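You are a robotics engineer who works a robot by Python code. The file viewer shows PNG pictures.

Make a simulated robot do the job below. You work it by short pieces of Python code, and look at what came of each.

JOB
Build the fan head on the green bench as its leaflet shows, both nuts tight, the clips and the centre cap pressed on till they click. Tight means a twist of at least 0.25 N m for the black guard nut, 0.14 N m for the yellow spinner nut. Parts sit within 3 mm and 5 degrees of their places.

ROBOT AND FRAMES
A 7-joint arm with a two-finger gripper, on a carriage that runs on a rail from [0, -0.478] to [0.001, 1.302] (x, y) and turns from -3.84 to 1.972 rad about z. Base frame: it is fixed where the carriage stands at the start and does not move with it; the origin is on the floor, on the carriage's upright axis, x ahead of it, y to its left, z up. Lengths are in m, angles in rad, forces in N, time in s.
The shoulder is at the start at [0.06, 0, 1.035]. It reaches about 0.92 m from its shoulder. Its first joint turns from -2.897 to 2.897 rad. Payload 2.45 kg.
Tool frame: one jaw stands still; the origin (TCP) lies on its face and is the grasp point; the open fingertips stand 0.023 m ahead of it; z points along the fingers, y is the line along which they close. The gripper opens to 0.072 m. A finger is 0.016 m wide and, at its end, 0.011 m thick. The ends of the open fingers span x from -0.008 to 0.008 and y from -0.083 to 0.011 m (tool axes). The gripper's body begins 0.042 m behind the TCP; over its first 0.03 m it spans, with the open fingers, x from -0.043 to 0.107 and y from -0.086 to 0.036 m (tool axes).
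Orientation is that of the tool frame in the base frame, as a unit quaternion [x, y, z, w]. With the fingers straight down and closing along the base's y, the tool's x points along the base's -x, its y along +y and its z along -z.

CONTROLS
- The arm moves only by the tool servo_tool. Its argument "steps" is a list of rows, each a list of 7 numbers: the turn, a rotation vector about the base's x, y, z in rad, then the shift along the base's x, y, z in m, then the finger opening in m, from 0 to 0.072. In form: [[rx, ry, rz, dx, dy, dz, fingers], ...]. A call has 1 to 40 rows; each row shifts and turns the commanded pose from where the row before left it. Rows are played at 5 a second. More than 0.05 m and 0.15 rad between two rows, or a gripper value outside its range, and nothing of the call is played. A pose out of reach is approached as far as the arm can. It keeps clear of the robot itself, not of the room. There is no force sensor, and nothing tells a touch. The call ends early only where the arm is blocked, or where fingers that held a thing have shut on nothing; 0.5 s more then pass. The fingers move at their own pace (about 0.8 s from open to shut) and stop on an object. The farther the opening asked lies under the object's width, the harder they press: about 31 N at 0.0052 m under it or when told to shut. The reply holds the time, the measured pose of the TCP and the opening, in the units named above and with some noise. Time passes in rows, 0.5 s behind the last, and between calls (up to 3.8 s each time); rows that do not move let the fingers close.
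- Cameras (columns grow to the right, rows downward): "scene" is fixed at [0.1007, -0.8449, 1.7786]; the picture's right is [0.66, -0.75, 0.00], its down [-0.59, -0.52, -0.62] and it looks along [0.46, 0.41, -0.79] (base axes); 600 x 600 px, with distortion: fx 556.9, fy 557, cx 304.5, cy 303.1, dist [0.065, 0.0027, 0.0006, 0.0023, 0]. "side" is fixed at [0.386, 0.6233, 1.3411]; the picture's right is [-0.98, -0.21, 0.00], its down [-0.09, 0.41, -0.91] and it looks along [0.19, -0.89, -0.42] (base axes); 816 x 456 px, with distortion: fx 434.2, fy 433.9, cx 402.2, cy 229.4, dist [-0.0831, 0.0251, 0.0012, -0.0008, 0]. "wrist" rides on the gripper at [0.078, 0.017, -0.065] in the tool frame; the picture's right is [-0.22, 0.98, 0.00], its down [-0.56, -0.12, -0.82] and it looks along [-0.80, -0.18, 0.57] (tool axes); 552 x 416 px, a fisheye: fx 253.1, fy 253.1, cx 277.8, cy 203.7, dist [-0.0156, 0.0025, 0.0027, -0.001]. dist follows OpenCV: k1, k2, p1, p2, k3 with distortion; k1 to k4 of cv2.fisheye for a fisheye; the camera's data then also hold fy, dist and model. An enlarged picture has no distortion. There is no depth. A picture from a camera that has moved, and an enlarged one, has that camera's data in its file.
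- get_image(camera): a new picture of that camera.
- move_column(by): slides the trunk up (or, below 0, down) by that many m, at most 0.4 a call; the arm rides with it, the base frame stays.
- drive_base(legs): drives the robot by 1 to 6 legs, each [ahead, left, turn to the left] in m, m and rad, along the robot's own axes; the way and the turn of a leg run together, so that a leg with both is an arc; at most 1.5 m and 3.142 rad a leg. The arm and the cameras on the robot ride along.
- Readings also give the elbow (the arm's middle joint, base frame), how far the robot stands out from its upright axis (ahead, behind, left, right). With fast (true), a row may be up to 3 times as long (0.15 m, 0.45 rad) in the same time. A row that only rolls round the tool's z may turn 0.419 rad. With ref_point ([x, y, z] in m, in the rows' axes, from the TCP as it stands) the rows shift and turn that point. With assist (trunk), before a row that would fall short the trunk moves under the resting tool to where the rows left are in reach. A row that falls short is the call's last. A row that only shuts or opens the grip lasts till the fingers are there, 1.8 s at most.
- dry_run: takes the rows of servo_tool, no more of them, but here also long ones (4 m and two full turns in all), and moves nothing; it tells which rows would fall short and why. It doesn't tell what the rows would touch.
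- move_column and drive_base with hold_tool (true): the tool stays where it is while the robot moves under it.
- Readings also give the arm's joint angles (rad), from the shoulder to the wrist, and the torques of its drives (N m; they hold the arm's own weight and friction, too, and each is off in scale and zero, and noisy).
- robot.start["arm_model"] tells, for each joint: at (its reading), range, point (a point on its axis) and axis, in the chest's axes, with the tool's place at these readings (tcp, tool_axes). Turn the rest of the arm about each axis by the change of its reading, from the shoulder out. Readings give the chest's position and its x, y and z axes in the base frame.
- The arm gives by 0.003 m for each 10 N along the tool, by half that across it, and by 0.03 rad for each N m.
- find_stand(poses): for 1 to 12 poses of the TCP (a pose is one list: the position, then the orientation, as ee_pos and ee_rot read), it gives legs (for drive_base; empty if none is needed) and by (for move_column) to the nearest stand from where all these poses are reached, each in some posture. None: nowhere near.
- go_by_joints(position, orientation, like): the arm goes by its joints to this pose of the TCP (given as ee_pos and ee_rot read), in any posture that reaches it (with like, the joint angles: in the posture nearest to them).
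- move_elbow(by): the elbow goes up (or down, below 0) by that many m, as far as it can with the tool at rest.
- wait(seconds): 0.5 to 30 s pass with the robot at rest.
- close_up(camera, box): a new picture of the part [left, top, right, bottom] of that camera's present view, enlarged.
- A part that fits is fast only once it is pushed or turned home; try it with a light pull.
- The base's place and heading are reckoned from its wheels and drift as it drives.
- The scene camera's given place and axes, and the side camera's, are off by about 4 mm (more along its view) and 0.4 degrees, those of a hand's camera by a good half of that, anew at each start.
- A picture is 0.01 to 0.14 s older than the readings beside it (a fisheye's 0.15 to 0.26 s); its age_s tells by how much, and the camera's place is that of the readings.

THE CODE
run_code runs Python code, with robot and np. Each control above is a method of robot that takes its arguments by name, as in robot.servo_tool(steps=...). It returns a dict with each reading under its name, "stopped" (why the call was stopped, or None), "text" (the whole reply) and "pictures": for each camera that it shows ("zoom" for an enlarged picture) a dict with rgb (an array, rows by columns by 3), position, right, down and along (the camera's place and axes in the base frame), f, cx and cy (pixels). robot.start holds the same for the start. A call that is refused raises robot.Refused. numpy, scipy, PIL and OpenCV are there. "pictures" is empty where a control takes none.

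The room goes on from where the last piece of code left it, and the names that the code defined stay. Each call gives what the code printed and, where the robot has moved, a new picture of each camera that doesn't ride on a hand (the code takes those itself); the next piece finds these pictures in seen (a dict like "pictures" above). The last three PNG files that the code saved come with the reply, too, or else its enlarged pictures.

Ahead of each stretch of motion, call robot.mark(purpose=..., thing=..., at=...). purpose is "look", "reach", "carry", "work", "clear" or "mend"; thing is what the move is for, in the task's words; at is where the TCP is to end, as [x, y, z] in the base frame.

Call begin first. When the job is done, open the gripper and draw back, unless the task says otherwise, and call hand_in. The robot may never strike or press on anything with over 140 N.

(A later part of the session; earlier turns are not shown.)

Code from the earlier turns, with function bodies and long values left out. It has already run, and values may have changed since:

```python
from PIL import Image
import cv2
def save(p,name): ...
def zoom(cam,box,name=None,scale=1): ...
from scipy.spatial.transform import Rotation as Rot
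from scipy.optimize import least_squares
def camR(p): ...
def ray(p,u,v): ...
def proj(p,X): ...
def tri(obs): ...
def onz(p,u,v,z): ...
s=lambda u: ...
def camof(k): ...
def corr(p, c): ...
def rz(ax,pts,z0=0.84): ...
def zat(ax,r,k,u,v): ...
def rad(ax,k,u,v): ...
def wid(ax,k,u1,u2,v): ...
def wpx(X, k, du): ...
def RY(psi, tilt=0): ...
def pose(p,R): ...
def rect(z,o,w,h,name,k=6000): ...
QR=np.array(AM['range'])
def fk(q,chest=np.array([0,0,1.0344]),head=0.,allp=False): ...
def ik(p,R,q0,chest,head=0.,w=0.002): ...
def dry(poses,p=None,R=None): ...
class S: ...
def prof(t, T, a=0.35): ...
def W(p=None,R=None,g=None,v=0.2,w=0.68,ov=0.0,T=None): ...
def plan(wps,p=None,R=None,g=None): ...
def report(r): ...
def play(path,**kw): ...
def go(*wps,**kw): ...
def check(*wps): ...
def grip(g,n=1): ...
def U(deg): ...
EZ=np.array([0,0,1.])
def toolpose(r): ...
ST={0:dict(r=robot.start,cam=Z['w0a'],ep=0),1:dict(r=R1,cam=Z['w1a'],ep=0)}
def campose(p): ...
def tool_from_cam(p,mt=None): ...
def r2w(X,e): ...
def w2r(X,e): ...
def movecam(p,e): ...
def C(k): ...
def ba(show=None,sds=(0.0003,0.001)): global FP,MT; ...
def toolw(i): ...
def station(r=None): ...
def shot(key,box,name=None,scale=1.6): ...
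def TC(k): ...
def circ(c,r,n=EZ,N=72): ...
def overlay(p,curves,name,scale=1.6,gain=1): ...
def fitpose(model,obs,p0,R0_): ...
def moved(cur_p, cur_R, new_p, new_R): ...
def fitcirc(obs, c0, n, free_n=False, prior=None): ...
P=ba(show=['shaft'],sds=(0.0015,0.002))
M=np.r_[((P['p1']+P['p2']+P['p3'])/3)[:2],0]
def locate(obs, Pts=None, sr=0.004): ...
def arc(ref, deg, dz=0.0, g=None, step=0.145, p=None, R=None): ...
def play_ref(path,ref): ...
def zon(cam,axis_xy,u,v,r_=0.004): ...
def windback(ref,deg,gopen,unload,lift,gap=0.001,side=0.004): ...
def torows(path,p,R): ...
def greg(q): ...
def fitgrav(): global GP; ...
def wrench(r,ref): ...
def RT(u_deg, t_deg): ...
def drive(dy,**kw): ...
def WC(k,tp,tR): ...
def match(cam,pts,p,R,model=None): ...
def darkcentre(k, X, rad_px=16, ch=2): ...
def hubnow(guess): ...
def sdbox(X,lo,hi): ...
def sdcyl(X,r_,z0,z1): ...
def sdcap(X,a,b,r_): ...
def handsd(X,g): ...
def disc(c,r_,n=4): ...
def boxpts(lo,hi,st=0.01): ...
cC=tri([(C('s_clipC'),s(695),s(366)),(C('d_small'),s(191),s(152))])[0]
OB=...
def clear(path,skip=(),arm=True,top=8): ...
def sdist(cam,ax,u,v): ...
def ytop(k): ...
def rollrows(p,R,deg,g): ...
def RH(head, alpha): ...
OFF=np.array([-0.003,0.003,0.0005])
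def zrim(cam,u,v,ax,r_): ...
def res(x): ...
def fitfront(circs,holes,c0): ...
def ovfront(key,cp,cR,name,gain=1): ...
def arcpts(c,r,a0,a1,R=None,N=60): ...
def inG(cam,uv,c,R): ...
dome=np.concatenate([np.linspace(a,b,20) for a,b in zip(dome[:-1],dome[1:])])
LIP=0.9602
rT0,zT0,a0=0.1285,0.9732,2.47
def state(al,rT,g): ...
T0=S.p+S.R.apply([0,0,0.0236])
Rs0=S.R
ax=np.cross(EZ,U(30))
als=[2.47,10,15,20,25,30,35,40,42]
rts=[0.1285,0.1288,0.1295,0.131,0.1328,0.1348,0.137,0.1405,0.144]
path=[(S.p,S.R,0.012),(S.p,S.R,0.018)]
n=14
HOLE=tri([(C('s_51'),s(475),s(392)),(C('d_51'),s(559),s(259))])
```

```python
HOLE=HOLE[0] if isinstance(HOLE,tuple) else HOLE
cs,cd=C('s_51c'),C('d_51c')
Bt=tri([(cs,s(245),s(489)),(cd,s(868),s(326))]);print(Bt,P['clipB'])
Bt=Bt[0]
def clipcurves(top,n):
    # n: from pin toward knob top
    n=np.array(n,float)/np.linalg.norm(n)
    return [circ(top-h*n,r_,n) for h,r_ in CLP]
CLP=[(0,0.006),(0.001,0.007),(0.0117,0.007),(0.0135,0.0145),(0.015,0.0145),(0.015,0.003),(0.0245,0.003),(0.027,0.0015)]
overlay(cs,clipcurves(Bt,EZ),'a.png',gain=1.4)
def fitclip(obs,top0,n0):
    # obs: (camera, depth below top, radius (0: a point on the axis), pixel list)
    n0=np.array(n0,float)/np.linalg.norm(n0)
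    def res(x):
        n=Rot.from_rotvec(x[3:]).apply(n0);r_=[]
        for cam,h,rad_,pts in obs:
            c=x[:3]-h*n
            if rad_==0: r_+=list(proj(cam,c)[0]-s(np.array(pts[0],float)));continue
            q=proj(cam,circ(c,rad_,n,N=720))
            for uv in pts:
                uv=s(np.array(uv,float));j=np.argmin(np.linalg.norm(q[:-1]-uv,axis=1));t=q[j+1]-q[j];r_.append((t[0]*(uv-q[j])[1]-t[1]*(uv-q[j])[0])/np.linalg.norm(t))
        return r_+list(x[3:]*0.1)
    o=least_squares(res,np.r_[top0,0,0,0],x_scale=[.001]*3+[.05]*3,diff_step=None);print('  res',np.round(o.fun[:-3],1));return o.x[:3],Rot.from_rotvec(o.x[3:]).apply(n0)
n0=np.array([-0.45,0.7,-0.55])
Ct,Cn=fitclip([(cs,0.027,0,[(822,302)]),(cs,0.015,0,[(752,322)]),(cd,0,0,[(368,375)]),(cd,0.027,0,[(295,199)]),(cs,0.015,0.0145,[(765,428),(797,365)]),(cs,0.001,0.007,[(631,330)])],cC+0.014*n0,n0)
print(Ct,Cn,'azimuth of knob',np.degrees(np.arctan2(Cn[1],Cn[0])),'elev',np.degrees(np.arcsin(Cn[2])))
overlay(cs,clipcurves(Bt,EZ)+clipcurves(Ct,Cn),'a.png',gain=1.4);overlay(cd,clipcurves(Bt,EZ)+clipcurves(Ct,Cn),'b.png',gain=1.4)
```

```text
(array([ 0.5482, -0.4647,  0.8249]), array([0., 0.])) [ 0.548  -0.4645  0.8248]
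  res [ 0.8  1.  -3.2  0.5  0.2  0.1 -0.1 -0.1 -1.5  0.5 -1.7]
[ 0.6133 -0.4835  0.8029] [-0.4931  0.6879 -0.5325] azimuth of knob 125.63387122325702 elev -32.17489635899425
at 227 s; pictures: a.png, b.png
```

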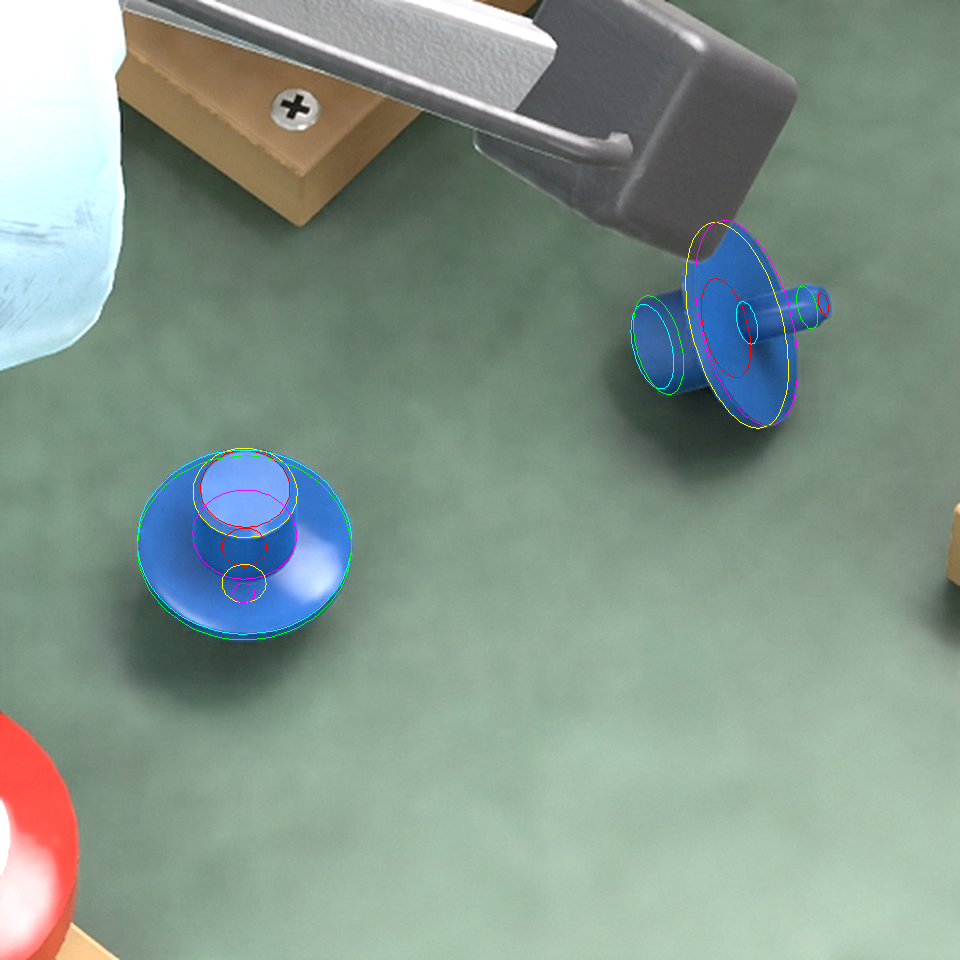

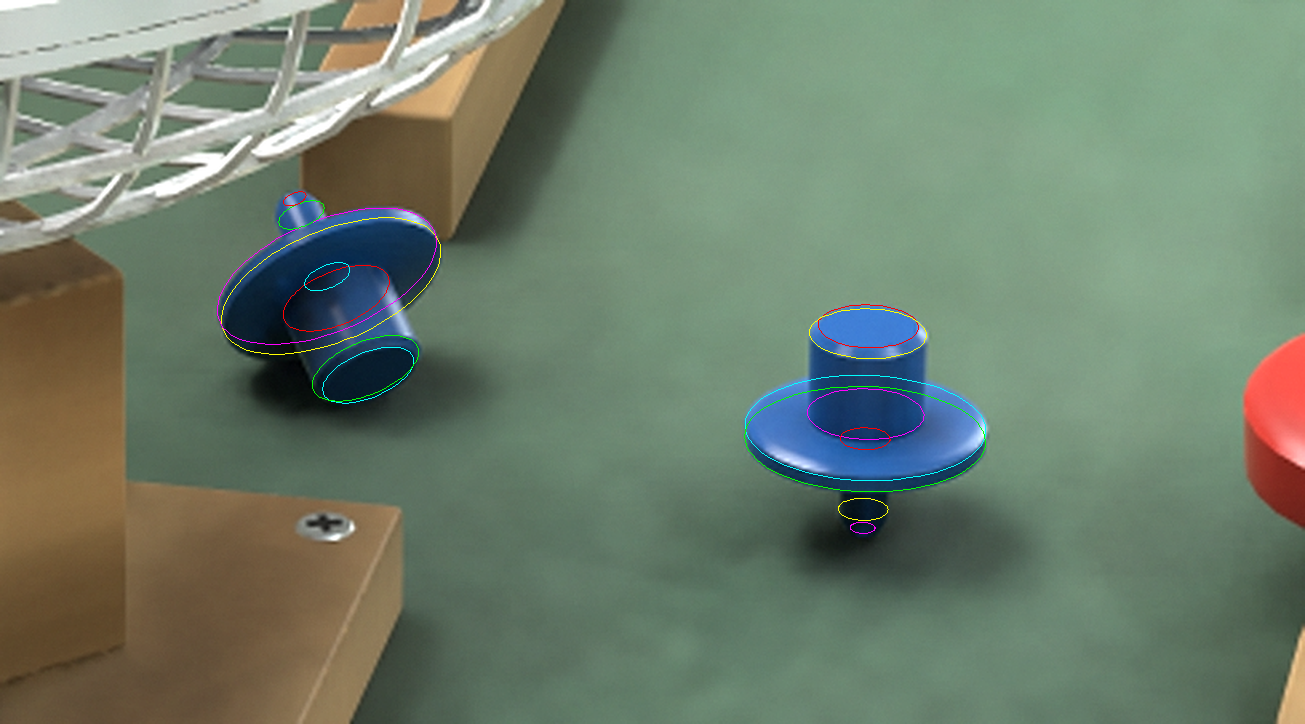

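```python
print({k:(len(v),v.min(0).round(3),v.max(0).round(3)) for k,v in OB.items()})
FC=np.array([HOLE[0],HOLE[1],0.9551])
OB['front']=np.concatenate([circ(FC+[0,0,h],r_,N=360) for r_,h in dome[::5]]+[circ(FC+[0,0,0.046],r_,N=90) for r_ in (0.01,0.02,0.03,0.04,0.05,0.06)])
OB['batten']=np.array([(x+dx,y,0.816) for x in (0.49,0.61) for dx in (-0.01,0,0.01) for y in np.arange(-0.84,-0.525,0.005)])
P['clipB']=Bt
def clipgrasp(top,psi,t,gap=0.0007,hc=0.0085):
    # true TCP for a grip on an upright knob
    R=RY(psi,-t);return top-hc*EZ-R.apply([0,-0.007-gap,0.0236]),R
for nm,psis in (('clipB',(30,41)),('clipA',(-49,-30))):
    for psi in psis:
        for t_ in (16,20,24):
            p_,R_=clipgrasp(P[nm],psi,t_);print(nm,psi,t_,end=' ');clear([(p_-OFF,R_,0.024)],skip=(nm,'bench'),top=3)
for nm,psis in (('K3',(30,41,90)),('K1',(-30,20,30,40))):
    for psi in psis:
        for t_ in (20,):
            p_,R_=clipgrasp(P[nm]+0.015*EZ,psi,t_,-0.0005);print(nm,psi,t_,end=' ');clear([(p_-OFF,R_,0.016)],skip=('sock','rim'),top=4)
```

```text
{'rim': (1206, array([ 0.537, -0.492,  0.911]), array([ 0.819, -0.21 ,  0.959])), 'sock': (78, array([ 0.525, -0.486,  0.947]), array([ 0.76 , -0.217,  0.959])), 'blade': (257, array([ 0.569, -0.461,  0.964]), array([ 0.788, -0.241,  0.978])), 'motor': (470, array([ 0.598, -0.432,  0.812]), array([ 0.758, -0.271,  0.862])), 'bench': (4641, array([ 0.392, -0.87 ,  0.798]), array([0.99 , 0.2  , 0.798])), 'strip': (423, array([ 0.419, -0.517,  0.808]), array([ 0.491, -0.164,  0.822])), 'cap': (101, array([ 0.451, -0.489,  0.826]), array([ 0.503, -0.437,  0.826])), 'clipA': (81, array([ 0.559, -0.245,  0.813]), array([ 0.588, -0.216,  0.825])), 'clipB': (81, array([ 0.534, -0.479,  0.813]), array([ 0.563, -0.45 ,  0.825])), 'clipC': (101, array([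 0.605, -0.51 ,  0.811]), array([ 0.637, -0.478,  0.823])), 'front': (605, array([ 0.417, -0.823,  0.82 ]), array([ 0.689, -0.551,  0.863])), 'spin': (54, array([ 0.662, -0.368,  0.989]), array([ 0.695, -0.334,  0.989]))}
clipB 30 16 clearances mm: [(('rim', 'wrist'), 23, 0), (('rim', 'box'), 24, 0), (('cap', 'F'), 25, 0)] q end [ 0.61  0.81  0.39  2.01  2.84 -0.22  2.67]
clipB 30 20 clearances mm: [(('cap', 'F'), 23, 0), (('rim', 'box'), 30, 0), (('rim', 'wrist'), 32, 0)] q end [ 0.68  0.82  0.45  2.04  2.71 -0.14  2.72]
clipB 30 24 clearances mm: [(('cap', 'F'), 22, 0), (('cap', 'cam'), 32, 0), (('clipC', 'M'), 37, 0)] q end [ 0.74  0.84  0.5   2.07  2.55 -0.06  2.81]
clipB 41 16 clearances mm: [(('cap', 'F'), 23, 0), (('rim', 'wrist'), 24, 0), (('rim', 'box'), 26, 0)] q end [ 0.67  0.83  0.46  1.98  2.86 -0.3   2.48]
clipB 41 20 clearances mm: [(('cap', 'F'), 22, 0), (('rim', 'box'), 33, 0), (('clipC', 'M'), 34, 0)] q end [ 0.75  0.86  0.54  2.    2.79 -0.24  2.48]
clipB 41 24 clearances mm: [(('cap', 'F'), 21, 0), (('clipC', 'M'), 34, 0), (('strip', 'F'), 37, 0)] q end [ 0.83  0.89  0.61  2.03  2.7  -0.19  2.5 ]
clipA -49 16 clearances mm: [(('rim', 'wrist'), 13, 0), (('rim', 'flange'), 15, 0), (('rim', 'box'), 19, 0)] q end [0.38 1.12 0.6  2.32 2.86 1.26 3.  ]
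clipA -49 20 clearances mm: [(('rim', 'wrist'), 22, 0), (('rim', 'box'), 23, 0), (('rim', 'flange'), 24, 0)] q end [0.33 1.1  0.57 2.32 2.86 1.31 3.  ]
clipA -49 24 clearances mm: [(('rim', 'box'), 30, 0), (('rim', 'flange'), 32, 0), (('rim', 'wrist'), 32, 0)] q end [0.29 1.09 0.53 2.33 2.86 1.36 3.  ]
clipA -30 16 clearances mm: [(('rim', 'wrist'), 13, 0), (('rim', 'flange'), 16, 0), (('rim', 'box'), 18, 0)] q end [0.26 0.96 0.43 2.27 2.86 0.9  3.  ]
clipA -30 20 clearances mm: [(('rim', 'box'), 21, 0), (('rim', 'wrist'), 22, 0), (('rim', 'flange'), 24, 0)] q end [0.22 0.95 0.39 2.28 2.86 0.96 3.  ]
clipA -30 24 clearances mm: [(('rim', 'box'), 27, 0), (('rim', 'wrist'), 32, 0), (('rim', 'flange'), 32, 0)] q end [0.17 0.95 0.36 2.29 2.86 1.02 3.  ]
K3 30 20 clearances mm: [(('front', 'F'), 2, 0), (('blade', 'F'), 17, 0), (('front', 'body'), 30, 0), (('front', 'M'), 31, 0)] q end [ 0.62  1.03  0.84  1.11  2.86 -1.11  3.  ]
K3 41 20 clearances mm: [(('front', 'F'), 2, 0), (('blade', 'F'), 16, 0), (('front', 'M'), 30, 0), (('front', 'body'), 35, 0)] q end [ 0.65  1.09  0.95  1.04  2.86 -1.25  2.86]
K3 90 20 clearances mm: [(('front', 'F'), 6, 0), (('front', 'M'), 20, 0), (('blade', 'F'), 21, 0), (('blade', 'M'), 35, 0)] q end [ 0.09  1.54 -2.2   0.55  1.16  2.86  3.  ]
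K1 -30 20 clearances mm: [(('front', 'M'), -3, 0), (('front', 'fore'), -1, 0), (('blade', 'M'), 14, 0), (('front', 'body'), 21, 0)] q end [0.33 0.88 0.55 1.74 2.86 0.38 3.  ]
K1 20 20 clearances mm: [(('front', 'M'), -1, 0), (('blade', 'M'), 15, 0), (('front', 'cam'), 16, 0), (('front', 'F'), 16, 0)] q end [ 0.23  0.87  0.56  1.42  2.86 -0.48  3.  ]
K1 30 20 clearances mm: [(('front', 'M'), 1, 0), (('front', 'cam'), 9, 0), (('front', 'F'), 14, 0), (('blade', 'M'), 17, 0)] q end [ 0.24  0.9   0.63  1.34  2.86 -0.66  3.  ]
K1 40 20 clearances mm: [(('front', 'M'), 3, 0), (('front', 'cam'), 5, 0), (('front', 'F'), 12, 0), (('blade', 'M'), 20, 0)] q end [ 0.25  0.95  0.72  1.24  2.86 -0.86  3.  ]
at 227 s; pictures: none, as the robot has not moved
```

```python
print(QR)
for r_ in S.log[::4]: print(r_['time'],r_['ee_pos'],np.round(Rot.from_quat(r_['ee_rot']).apply([0,0,1]),2),r_['joint angles'])
ch=np.array(S.last['chest position']);print(ch)
for nm,psi,t_,dz in (('clipB',30,16,0),('clipB',30,14,0),('K3',30,16,0.015),('clipA',-30,16,0),('clipA',-10,18,0),('K1',30,16,0.015)):
    p_,R_=clipgrasp(P[nm]+dz*EZ,psi,t_);print(nm,psi,t_,ik(p_,R_,np.array([0,0.9,0,1.7,0,0.5,-0.4]),ch,0.0087))
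```

```text
[[-2.8623  2.8623]
 [-1.4661  2.0595]
 [-2.5656  2.5656]
 [ 0.0349  2.5656]
 [-2.8623  2.8623]
 [-2.8623  2.8623]
 [-3.002   3.002 ]]
3.9 [0.4357, 0.0912, 0.8979] [-0.  0. -1.] [-0.002, 0.536, 0.29, 2.255, -0.499, 0.461, -0.522]
10.7 [0.5255, 0.0183, 1.0662] [ 0.05  0.   -1.  ] [0.421, 0.389, 0.599, 1.852, -0.569, 1.093, -1.552]
18.4 [0.5262, -0.3533, 0.9714] [ 0.06  0.01 -1.  ] [0.37, 0.525, 0.515, 1.979, -0.604, 0.784, -1.363]
24.8 [0.3972, -0.2561, 0.837] [ 0.  0. -1.] [-0.169, 0.654, 0.168, 2.368, -0.744, 0.187, -0.611]
32.6 [0.6628, -0.3717, 0.9502] [-0.  0. -1.] [0.375, 0.888, 0.642, 1.396, -0.904, 1.225, -2.395]
43.3 [0.6802, -0.3799, 0.9451] [ 0.01  0.   -1.  ] [-0.314, 0.937, -0.656, 1.319, 0.246, 1.267, 2.375]
58.7 [0.7043, -0.3425, 0.9462] [-0.  0. -1.] [-0.223, 0.942, -0.393, 1.178, 0.005, 1.281, 0.597]
74.5 [0.6584, -0.3377, 0.9418] [-0. -0. -1.] [0.014, 0.806, 0.096, 1.421, -0.382, 1.08, -1.136]
79.9 [0.7006, -0.3384, 0.9396] [-0.  0. -1.] [-0.225, 0.939, -0.379, 1.196, -0.002, 1.26, 0.435]
84.5 [0.7042, -0.3627, 0.9399] [ 0.    0.01 -1.  ] [-0.318, 1.005, -0.674, 1.19, 0.244, 1.349, 1.264]
89.4 [0.6719, -0.3769, 0.9401] [ 0.  0. -1.] [-0.483, 1.077, -1.037, 1.361, 0.525, 1.45, 2.363]
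97.3 [0.7008, -0.3668, 0.9436] [ 0. -0. -1.] [-0.325, 0.998, -0.693, 1.204, 0.248, 1.351, 1.419]
103.0 [0.6912, -0.3807, 1.0294] [ 0.01 -0.   -1.  ] [-0.377, 0.937, -0.894, 1.157, 0.23, 1.599, 1.861]
110.3 [0.867, -0.6017, 0.8428] [ 0.64  0.36 -0.68] [0.185, 1.422, -0.391, 0.59, 1.075, 0.981, 1.429]
119.3 [0.66, -0.3624, 1.0259] [ 0.57 -0.47 -0.67] [-0.932, 1.103, -1.407, 1.819, 1.148, 0.562, 2.803]
125.0 [0.6579, -0.3624, 0.9769] [ 0.58 -0.47 -0.66] [-0.908, 1.134, -1.302, 1.859, 1.347, 0.445, 2.712]
138.2 [0.5285, -0.3789, 0.8267] [ 0.45  0.21 -0.87] [-0.009, 0.785, -0.23, 2.231, 2.032, 0.614, -2.862]
145.1 [0.6617, -0.3486, 0.9984] [ 0.31  0.38 -0.87] [0.035, 0.658, -0.147, 1.618, 0.581, 0.876, -1.808]
157.7 [0.6696, -0.3648, 0.9968] [ 0.01 -0.01 -1.  ] [-0.007, 0.759, -0.065, 1.323, -0.3, 1.241, -2.84]
175.0 [0.6695, -0.3661, 0.9993] [ 0.01 -0.01 -1.  ] [0.035, 0.759, 0.007, 1.318, -0.361, 1.244, -2.806]
191.3 [0.669, -0.3644, 0.9975] [ 0.01 -0.01 -1.  ] [0.047, 0.756, 0.028, 1.328, -0.374, 1.234, -2.791]
199.8 [0.6938, -0.36, 0.9962] [ 0.01  0.01 -1.  ] [-0.461, 1.084, -1.141, 1.194, 0.457, 1.672, 0.923]
210.8 [0.4036, -0.6889, 0.8166] [ 1.  0. -0.] [0.897, 1.241, -0.264, 2.105, 1.218, 2.41, 0.623]
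221.4 [0.549, -0.429, 0.9848] [ 0.87  0.5  -0.05] [0.126, 0.792, -0.438, 2.3, 1.477, 2.131, 1.098]
[-0.0012 -0.3507  1.0359]
clipB 30 16 (array([ 0.56  ,  0.7898,  0.3316,  2.0218, -0.1844,  0.2009, -0.7794]), np.float64(3.4359954445384815e-05))
clipB 30 14 (array([ 0.5186,  0.7844,  0.2921,  2.0054, -0.1748,  0.2422, -0.7921]), np.float64(3.1881033429038375e-05))
K3 30 16 (array([ 0.2928,  0.914 ,  0.1191,  1.0628, -0.193 ,  1.13  , -1.107 ]), np.float64(6.382192829091152e-05))
clipA -30 16 (array([-0.64  ,  0.8647, -0.4629,  1.8872,  0.3846,  0.3383,  0.3648]), np.float64(4.3010263200736396e-05))
clipA -10 18 (array([-0.4951,  0.8062, -0.2798,  1.961 ,  0.3657,  0.1462,  0.0808]), np.float64(3.65235386984666e-05))
K1 30 16 (array([-0.1268,  0.8859,  0.051 ,  1.1175, -0.1992,  1.0264, -0.6764]), np.float64(4.8207147245232244e-05))
at 227 s; pictures: none, as the robot has not moved
```

```python
pA,RA=clipgrasp(P['clipA'],-40,18,gap=0.003)
hA=pA-OFF-RA.apply([0,0,0.024])
from scipy.interpolate import CubicSpline
from scipy.spatial.transform import RotationSpline
def spline(keys,g=None,v=0.2,w=0.7,gfrac=(0,1)):
    # one flowing path through key poses [(p,R),...]
    ps=np.array([S.p]+[k[0] for k in keys]);Rs_=Rot.concatenate([S.R]+[k[1] for k in keys]);g=S.g if g is None else g
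    d=[max(np.linalg.norm(ps[i+1]-ps[i])/v,(Rs_[i+1]*Rs_[i].inv()).magnitude()/w,0.05)**0.7 for i in range(len(keys))];t=np.r_[0,np.cumsum(d)]
    from scipy.interpolate import PchipInterpolator
    cs_=PchipInterpolator(t,ps);tt=np.linspace(0,t[-1],600);PP=cs_(tt)
    Q=Rs_.as_quat()
    for i in range(1,len(Q)):
        if Q[i]@Q[i-1]<0: Q[i]*=-1
    qs=PchipInterpolator(t,Q);RR=Rot.from_quat(qs(tt))
    dt=np.maximum(np.linalg.norm(np.diff(PP,axis=0),axis=1)/v,(RR[1:]*RR[:-1].inv()).magnitude()/w)+1e-9;c=np.r_[0,np.cumsum(dt)]
    ramp=min(0.6,c[-1]);T=c[-1]+ramp;n=int(np.ceil(T/0.2));out=[]
    for i in range(1,n+1):
        k=prof(T*i/n,T,ramp/T);u=np.interp(k*c[-1],c,tt);out.append((cs_(u),Rot.from_quat(qs(u)),float(S.g+(g-S.g)*np.clip((k-gfrac[0])/(gfrac[1]-gfrac[0]),0,1))))
    out[-1]=(ps[-1],keys[-1][1],g);return out
from scipy.spatial.transform import Slerp
def mid(Ra,Rb,k): return Rot.from_rotvec(k*(Rb*Ra.inv()).as_rotvec())*Ra
R1_=RY(200,-4)
keys=[(S.p-S.R.apply([0,0,0.035])+[0,0,0.005],mid(S.R,R1_,0.15)),(np.array([0.485,-0.34,1.02]),R1_),(M+0.215*U(145)+[0,0,0.985],RY(-75,-14)),(hA-RA.apply([0,0,0.04])+0.008*U(131),RY(-44,-18)),(hA,RA)]
path=spline(keys,g=0.024);print(len(path))
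print(robot.dry_run(steps=torows(path,S.p,S.R))['text']);clear(path[2:])
for p_,R_,g_ in path[::3]: print(p_,R_.apply([0,0,1]).round(2),R_.apply([1,0,0]).round(2))
```

```text
31
every row is in reach
clearances mm: [(('clipA', 'F'), 15, 28), (('rim', 'box'), 16, 28), (('clipA', 'M'), 17, 28), (('rim', 'flange'), 20, 28), (('front', 'box'), 32, 28), (('rim', 'wrist'), 33, 28), (('rim', 'body'), 33, 28), (('front', 'flange'), 36, 28)] q end [-0.63  0.81 -0.4   1.87 -0.05  0.4   0.93]
[ 0.5418 -0.4375  0.9827] [ 0.64  0.38 -0.67] [ 0.51 -0.86 -0.  ]
[ 0.5157 -0.4475  1.0113] [ 0.47  0.4  -0.78] [ 0.72 -0.69  0.08]
[ 0.5007 -0.4216  1.0163] [ 0.25  0.33 -0.91] [ 0.91 -0.4   0.1 ]
[ 0.4907 -0.3857  1.0188] [ 0.05  0.17 -0.98] [ 1.   -0.07  0.04]
[ 0.4851 -0.3456  1.02  ] [-0.06 -0.01 -1.  ] [ 0.96  0.29 -0.06]
[ 0.4862 -0.3089  1.0174] [-0.07 -0.1  -0.99] [ 0.76  0.63 -0.12]
[ 0.4898 -0.2771  1.01  ] [-0.05 -0.17 -0.99] [ 0.45  0.88 -0.17]
[ 0.4954 -0.2486  0.9986] [ 0.   -0.21 -0.98] [ 0.06  0.98 -0.21]
[ 0.5069 -0.2225  0.9776] [ 0.09 -0.24 -0.97] [-0.34  0.91 -0.25]
[ 0.5503 -0.2026  0.9115] [ 0.21 -0.22 -0.95] [-0.66  0.69 -0.31]
[ 0.5715 -0.2159  0.8611] [ 0.24 -0.2  -0.95] [-0.73  0.61 -0.31]
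at 227 s; pictures: scene, side
```

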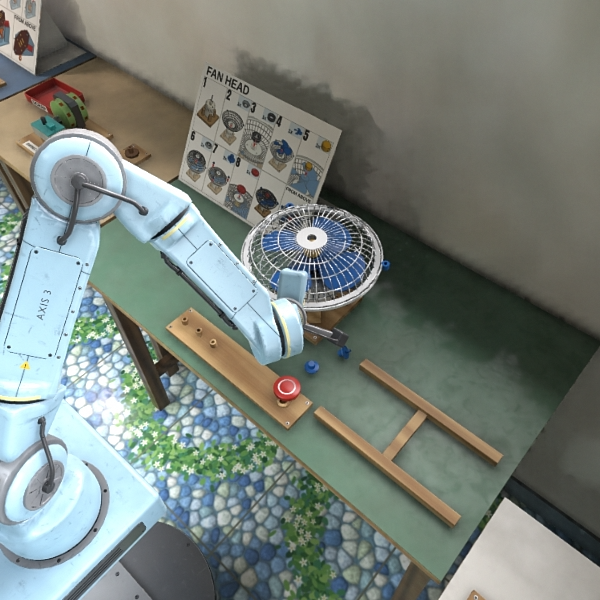

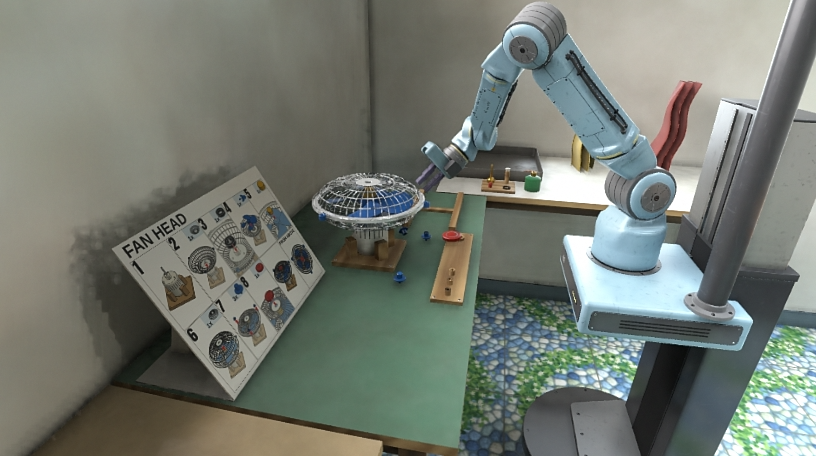

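```python
robot.mark(purpose='reach',thing='first clip',at=list(pA))
r=play(path)
station()
shot('w_52',[200,70,340,190],'a.png');shot('d_52',[350,200,460,295],'b.png')
```

```text
t 233.7 stopped None pos [0.5699, -0.2132, 0.8627] err mm [-1.6  2.7  1.6] mrad [2.  6.2 8.2] grip 0.024
   q [-0.625, 0.806, -0.394, 1.871, -0.068, 0.408, 0.93] tau [0.24, -16.16, -2.9, -5.01, -0.21, -0.18, -0.13]
at 234 s; pictures: scene, side, a.png, b.png
```

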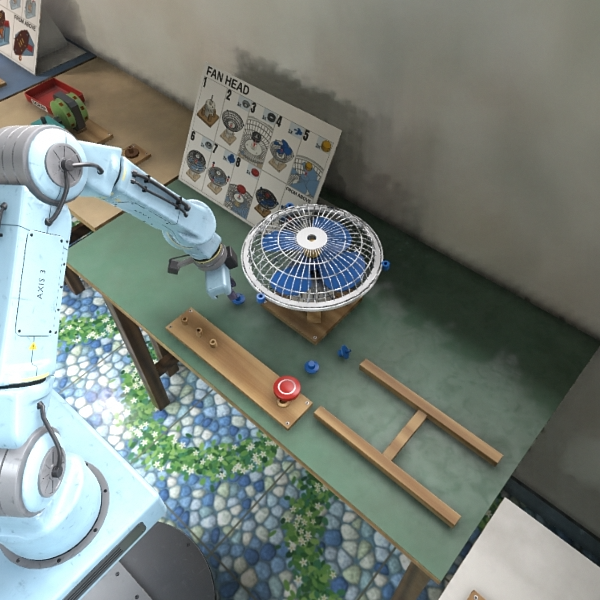

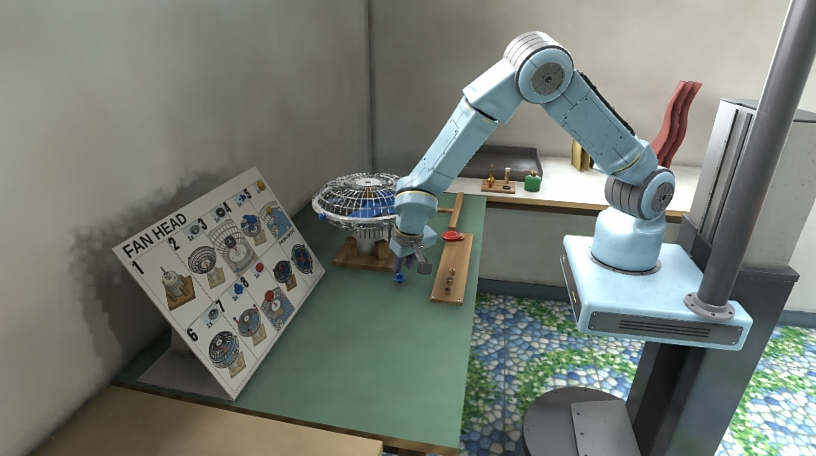

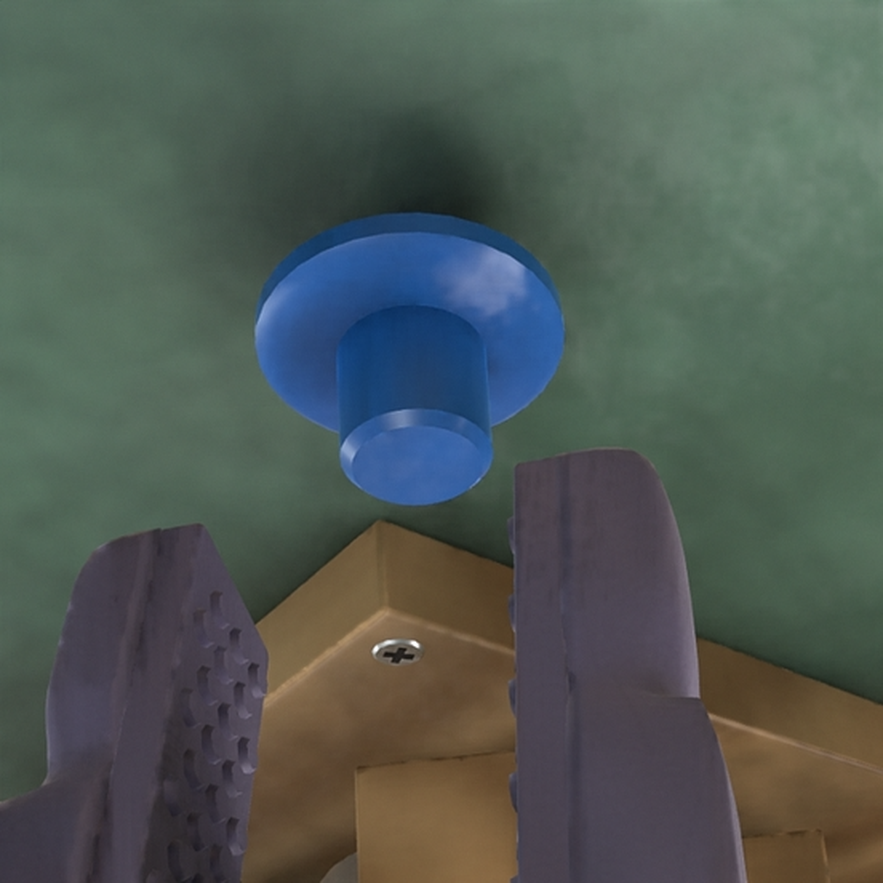

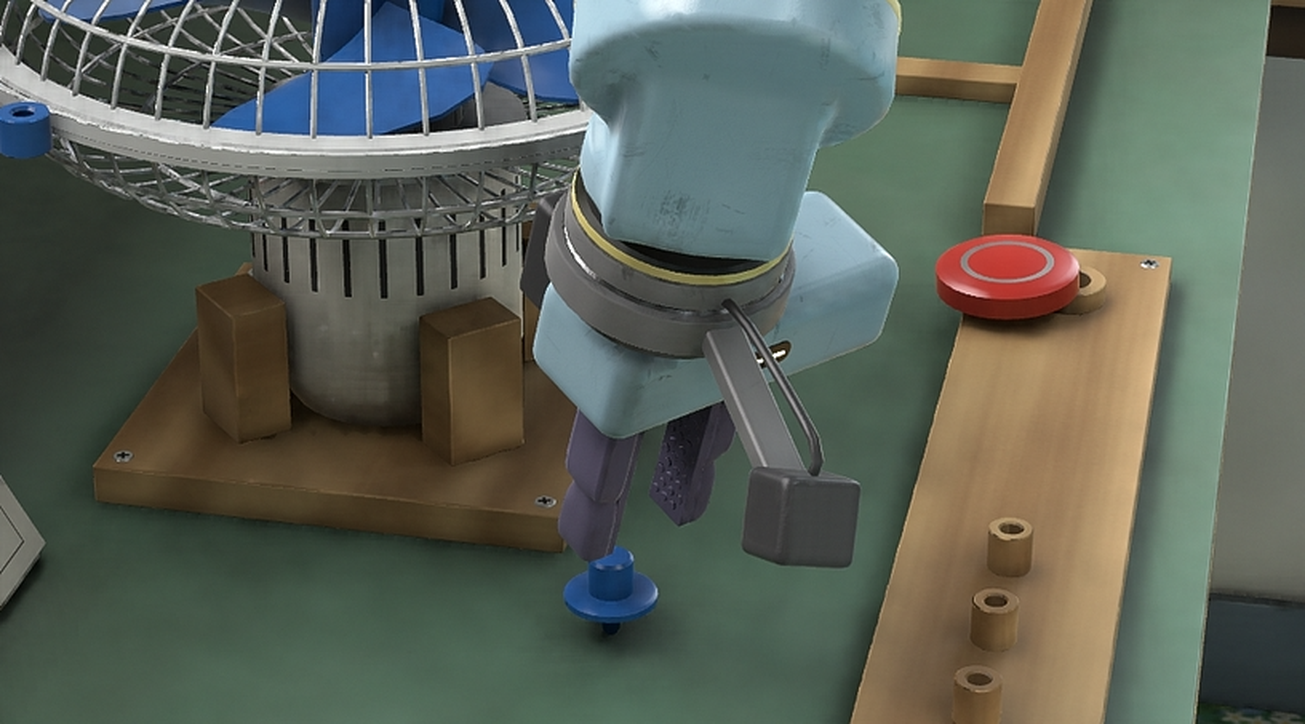

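```python
from scipy.spatial import ConvexHull
from scipy import ndimage as ndi
def bluemask(cam):
    im=ndi.gaussian_filter(cam['rgb'].astype(float),(0.7,0.7,0));R_,G_,B_=im[...,0],im[...,1],im[...,2]
    return (B_>1.55*R_+3)&(B_>1.22*G_+2)
def hullsd(q,X):
    h=ConvexHull(q);return (X@h.equations[:,:2].T+h.equations[:,2]).max(1)
CLPP=[[(0,0.0058),(0.0012,0.007),(0.012,0.007)],[(0.0118,0.007),(0.013,0.0145),(0.015,0.0145)],[(0.015,0.003),(0.025,0.003),(0.0275,0.0015)]]
def silsd(cam,top,n,X,shape=None):
    return np.min([hullsd(proj(cam,np.concatenate([circ(top-h*n,r_,n,N=48) for h,r_ in part])),X) for part in (shape or CLPP)],axis=0)
def edgepts(cam,seed,mask=bluemask):
    m=ndi.binary_opening(mask(cam));lab,_=ndi.label(m);l=lab[int(s(seed[1])),int(s(seed[0]))];assert l>0
    c=max(cv2.findContours((lab==l).astype(np.uint8),cv2.RETR_EXTERNAL,cv2.CHAIN_APPROX_NONE)[0],key=len);return c[::2,0,:].astype(float)
def fitsil(obs,top0,n0,wn=0.1,shape=None,name=None,gain=1.3):
    n0=np.array(n0,float)/np.linalg.norm(n0);x=np.r_[top0,0,0,0]
    def res(x):
        n=Rot.from_rotvec(x[3:]).apply(n0);return np.concatenate([silsd(c,x[:3],n,X,shape)+0.5 for c,X in obs]+[np.tile(x[3:]*wn,30)])
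    for fs in (8,2,0.7):
        o=least_squares(res,x,x_scale=[.001]*3+[.05]*3,loss='cauchy',f_scale=fs);x=o.x
    n=Rot.from_rotvec(x[3:]).apply(n0);print('  inliers',np.mean(np.abs(o.fun[:-90])<1).round(2),'median',np.median(np.abs(o.fun[:-90])).round(2))
    if name:
        for (c,X),nm in zip(obs,name): overlay(c,[circ(x[:3]-h*n,r_,n) for part in (shape or CLPP) for h,r_ in part],nm,gain=gain)
    return x[:3],n
tp,tR=toolpose(S.last);cw=TC('w_52')
exp=tR.inv().apply(P['clipA']-tp);nz=tR.inv().apply(EZ)
t_,n_=fitsil([(cw,edgepts(cw,(410,370)))],exp,nz,name=['a.png']);print('expected',exp,nz,'seen',t_,n_)
for uv,x_ in (((516,463),0.008),((201,523),0.008),((268,655),-0.008),((507,535),0.006)):
    o,d=ray(cw,s(uv[0]),s(uv[1]));print(uv,o+d*(x_-o[0])/d[0])
shot('d_52b',[383,258,419,288],'b.png');shot('s_52',[220,275,260,315],'c.png')
```

```text
inliers 0.86 median 0.46
expected [-0.0012 -0.0107  0.0401] [-0.3032 -0.0024 -0.9529] seen [-0.0029 -0.0104  0.0398] [-0.3026 -0.0052 -0.9531]
(516, 463) [0.008  0.001  0.0234]
(201, 523) [ 0.008  -0.0247  0.0232]
(268, 655) [-0.008  -0.0251  0.0242]
(507, 535) [ 0.006  -0.0001  0.0177]
at 234 s; pictures: a.png, b.png, c.png
```

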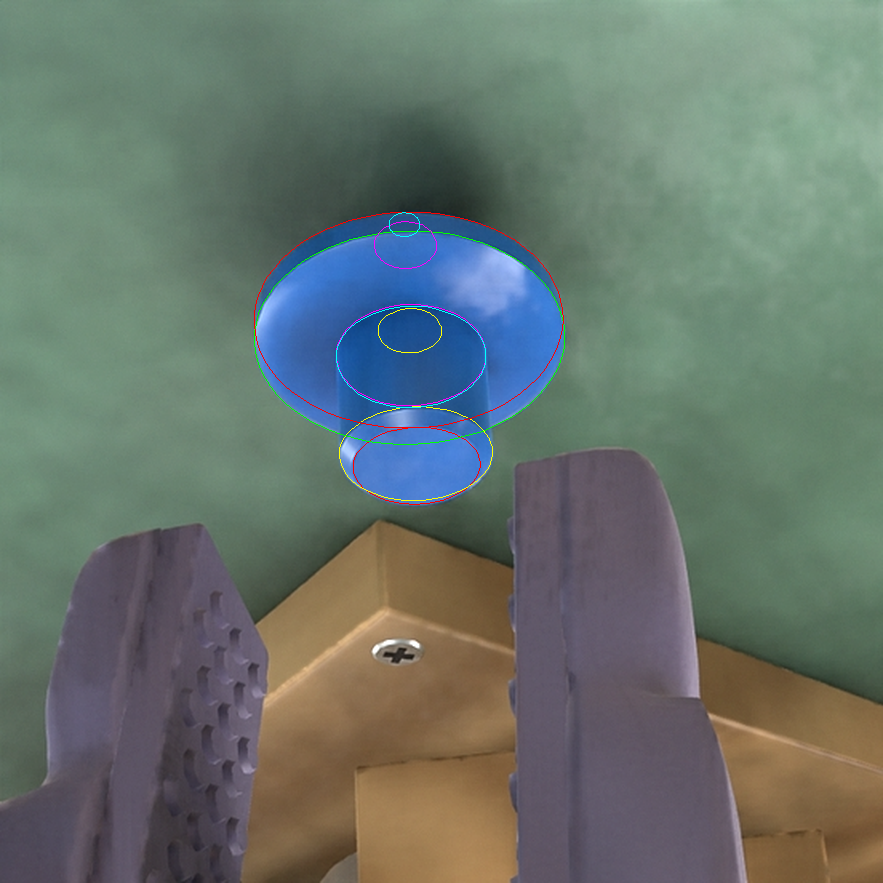

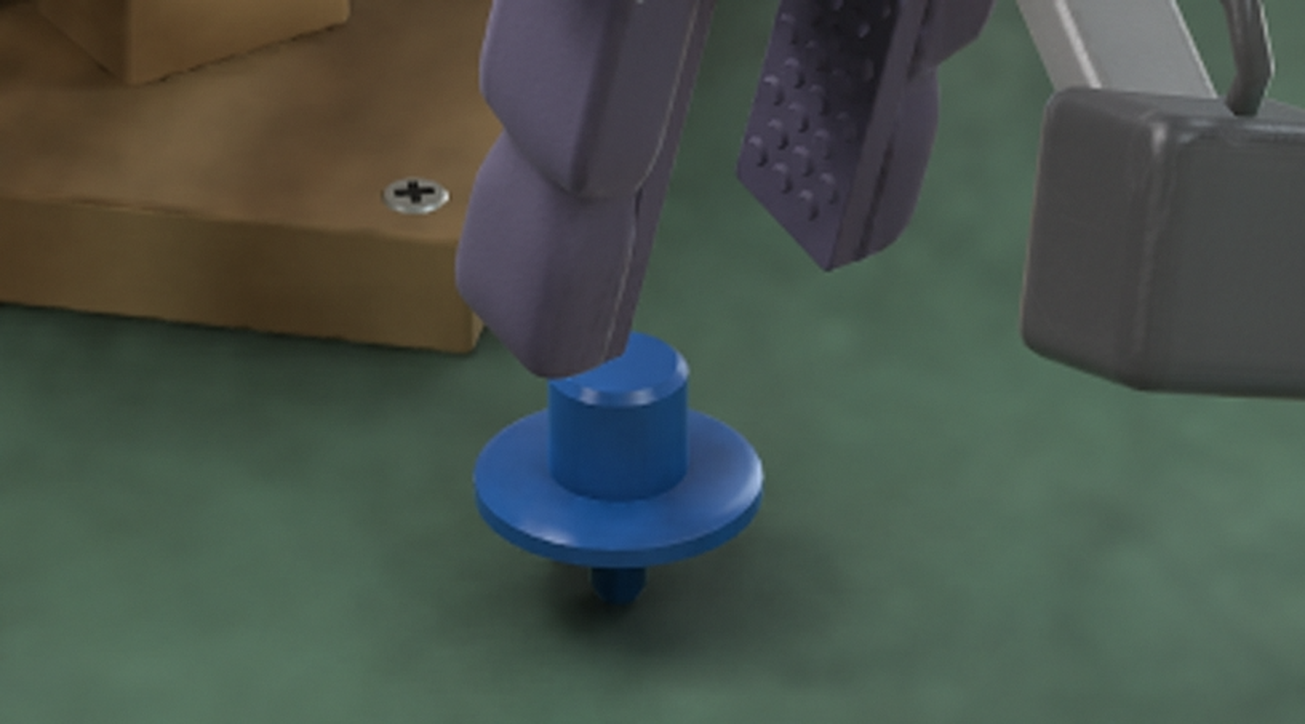

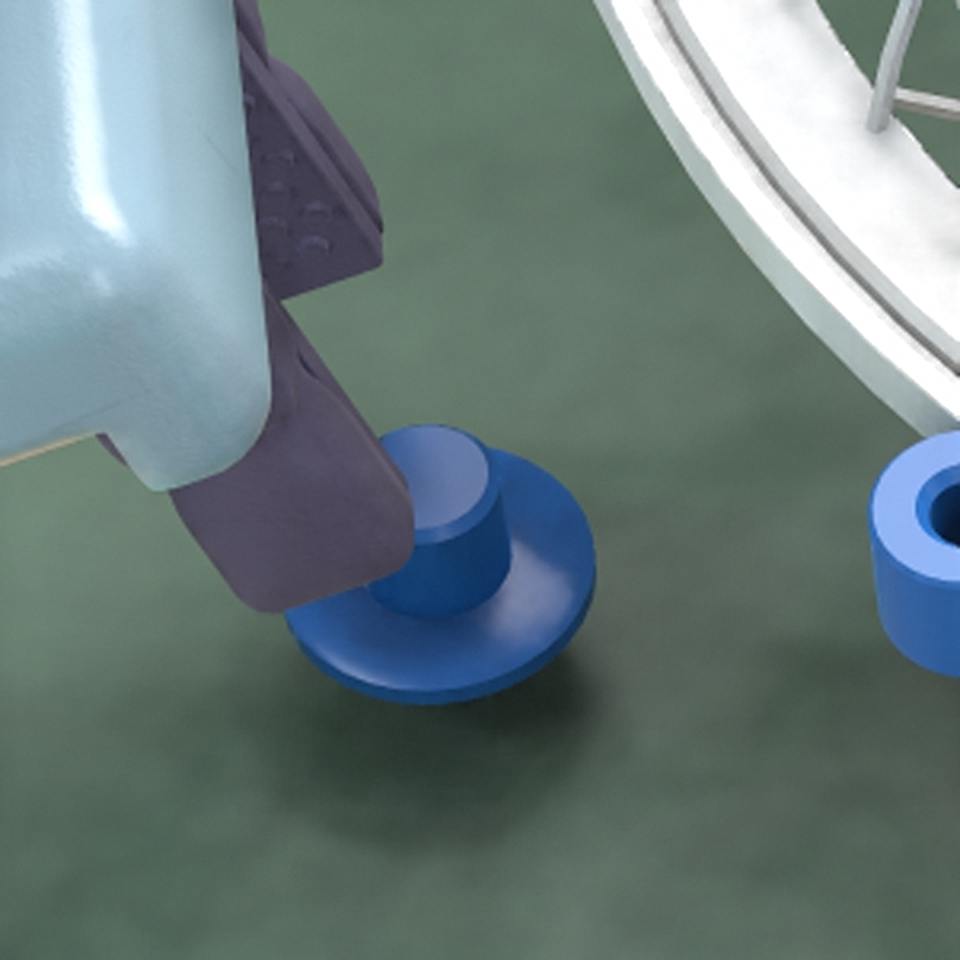

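```python
KT=np.array([0.001,-0.0085,0.0236])+0.0083*n_;KT[1]=-0.0085
r=go(W(S.p+S.R.apply(t_-KT),v=0.04))
station();shot('w_53',[200,70,340,190]);cw=TC('w_53')
def seedof(cam,X): return (proj(cam,X)[0]+0.5)*1.6
t_,n_=fitsil([(cw,edgepts(cw,seedof(cw,KT-0.011*n_)))],KT,n_,wn=20,name=['a.png']);print(KT,t_,n_)
shot('d_53b',[383,258,419,288],'b.png')
```

```text
t 235.3 stopped None pos [0.5729, -0.2207, 0.84] err mm [-4.   2.3  1.4] mrad [3.5 7.4 1.8] grip 0.024
   q [-0.597, 0.853, -0.377, 1.866, -0.047, 0.358, 0.934] tau [0.44, -16.6, -2.86, -4.56, -0.14, -0.23, -0.1]
  inliers 0.6 median 0.65
[-0.0015 -0.0085  0.0157] [-0.0027 -0.0073  0.0169] [-0.2987 -0.0118 -0.9543]
at 235 s; pictures: scene, side, a.png, b.png
```

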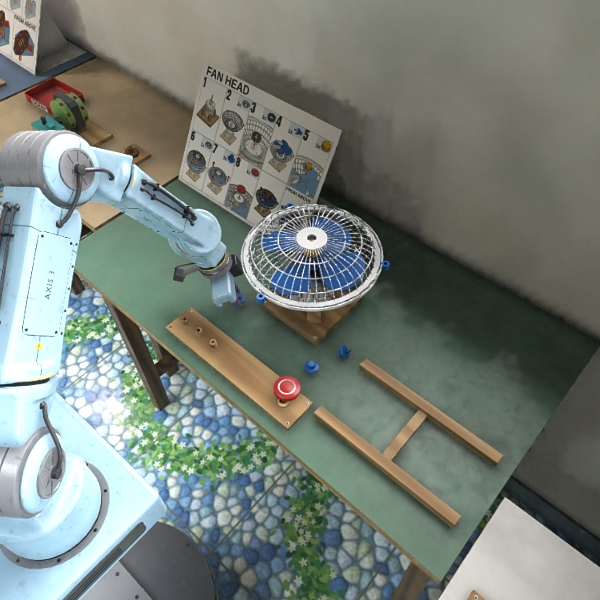

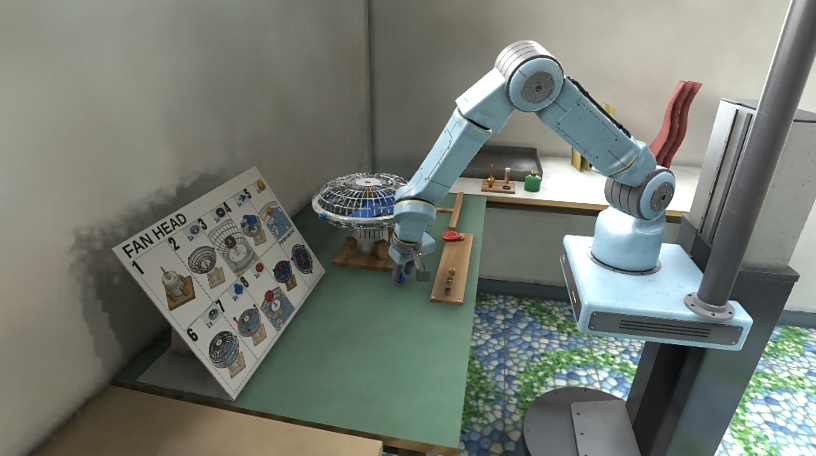

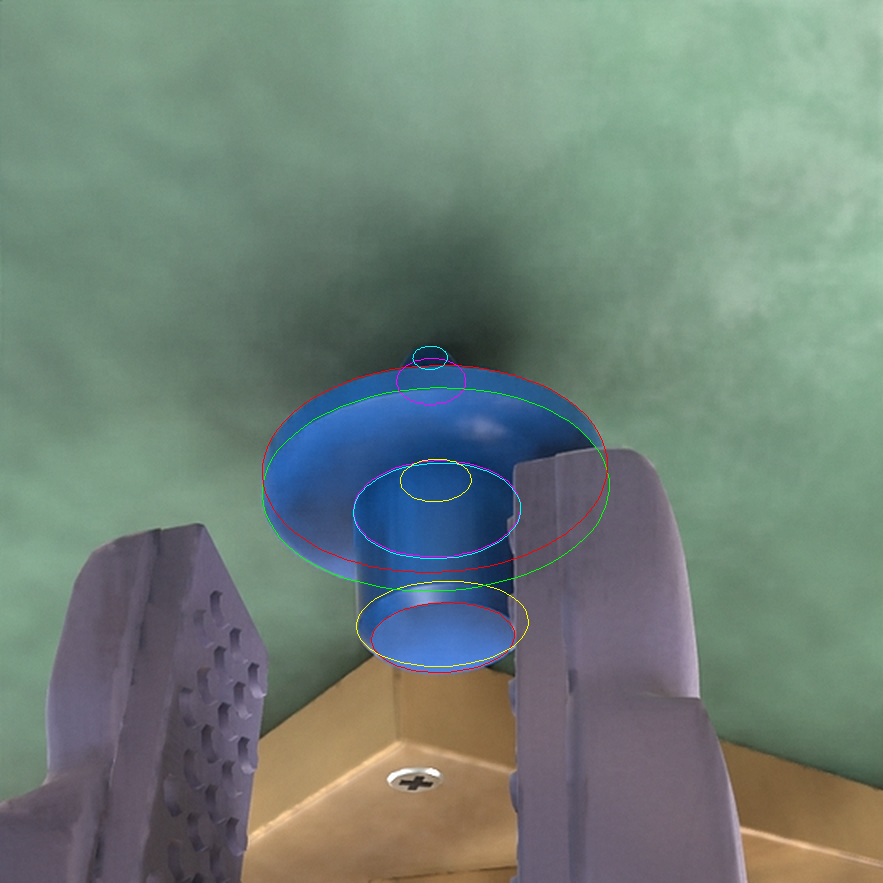

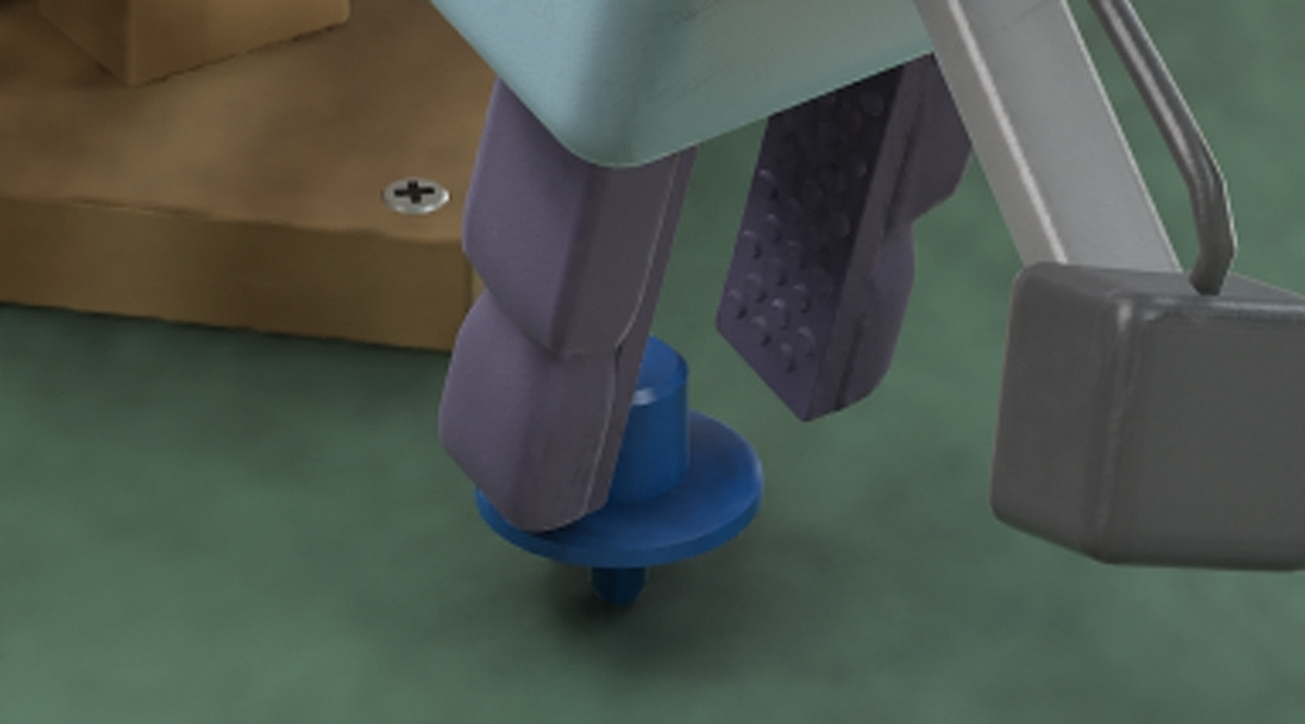

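```python
p_=S.p+[0.0004,-0.0002,-0.0012]
r=play([(p_,S.R,0.019),(p_,S.R,0.016),(p_,S.R,0.0)])
station();shot('w_54',[200,70,340,190]);cw=TC('w_54')
t_,n_=fitsil([(cw,edgepts(cw,seedof(cw,KT-0.011*n_)))],KT,n_,wn=2,name=['a.png']);print(t_,n_)
shot('d_54b',[383,258,419,288],'b.png')
```

```text
t 236.2 stopped None pos [0.5728, -0.2208, 0.8382] err mm [-4.5  2.4  0.8] mrad [ 2.3 10.   1.4] grip 0.0123
   q [-0.597, 0.855, -0.377, 1.866, -0.045, 0.356, 0.935] tau [-0.35, -16.19, -2.74, -4.8, -0.19, -0.23, -0.16]
  inliers 0.18 median 5.69
[-0.0078 -0.0091  0.0259] [-0.6675  0.0133 -0.7445]
at 236 s; pictures: scene, side, a.png, b.png
```

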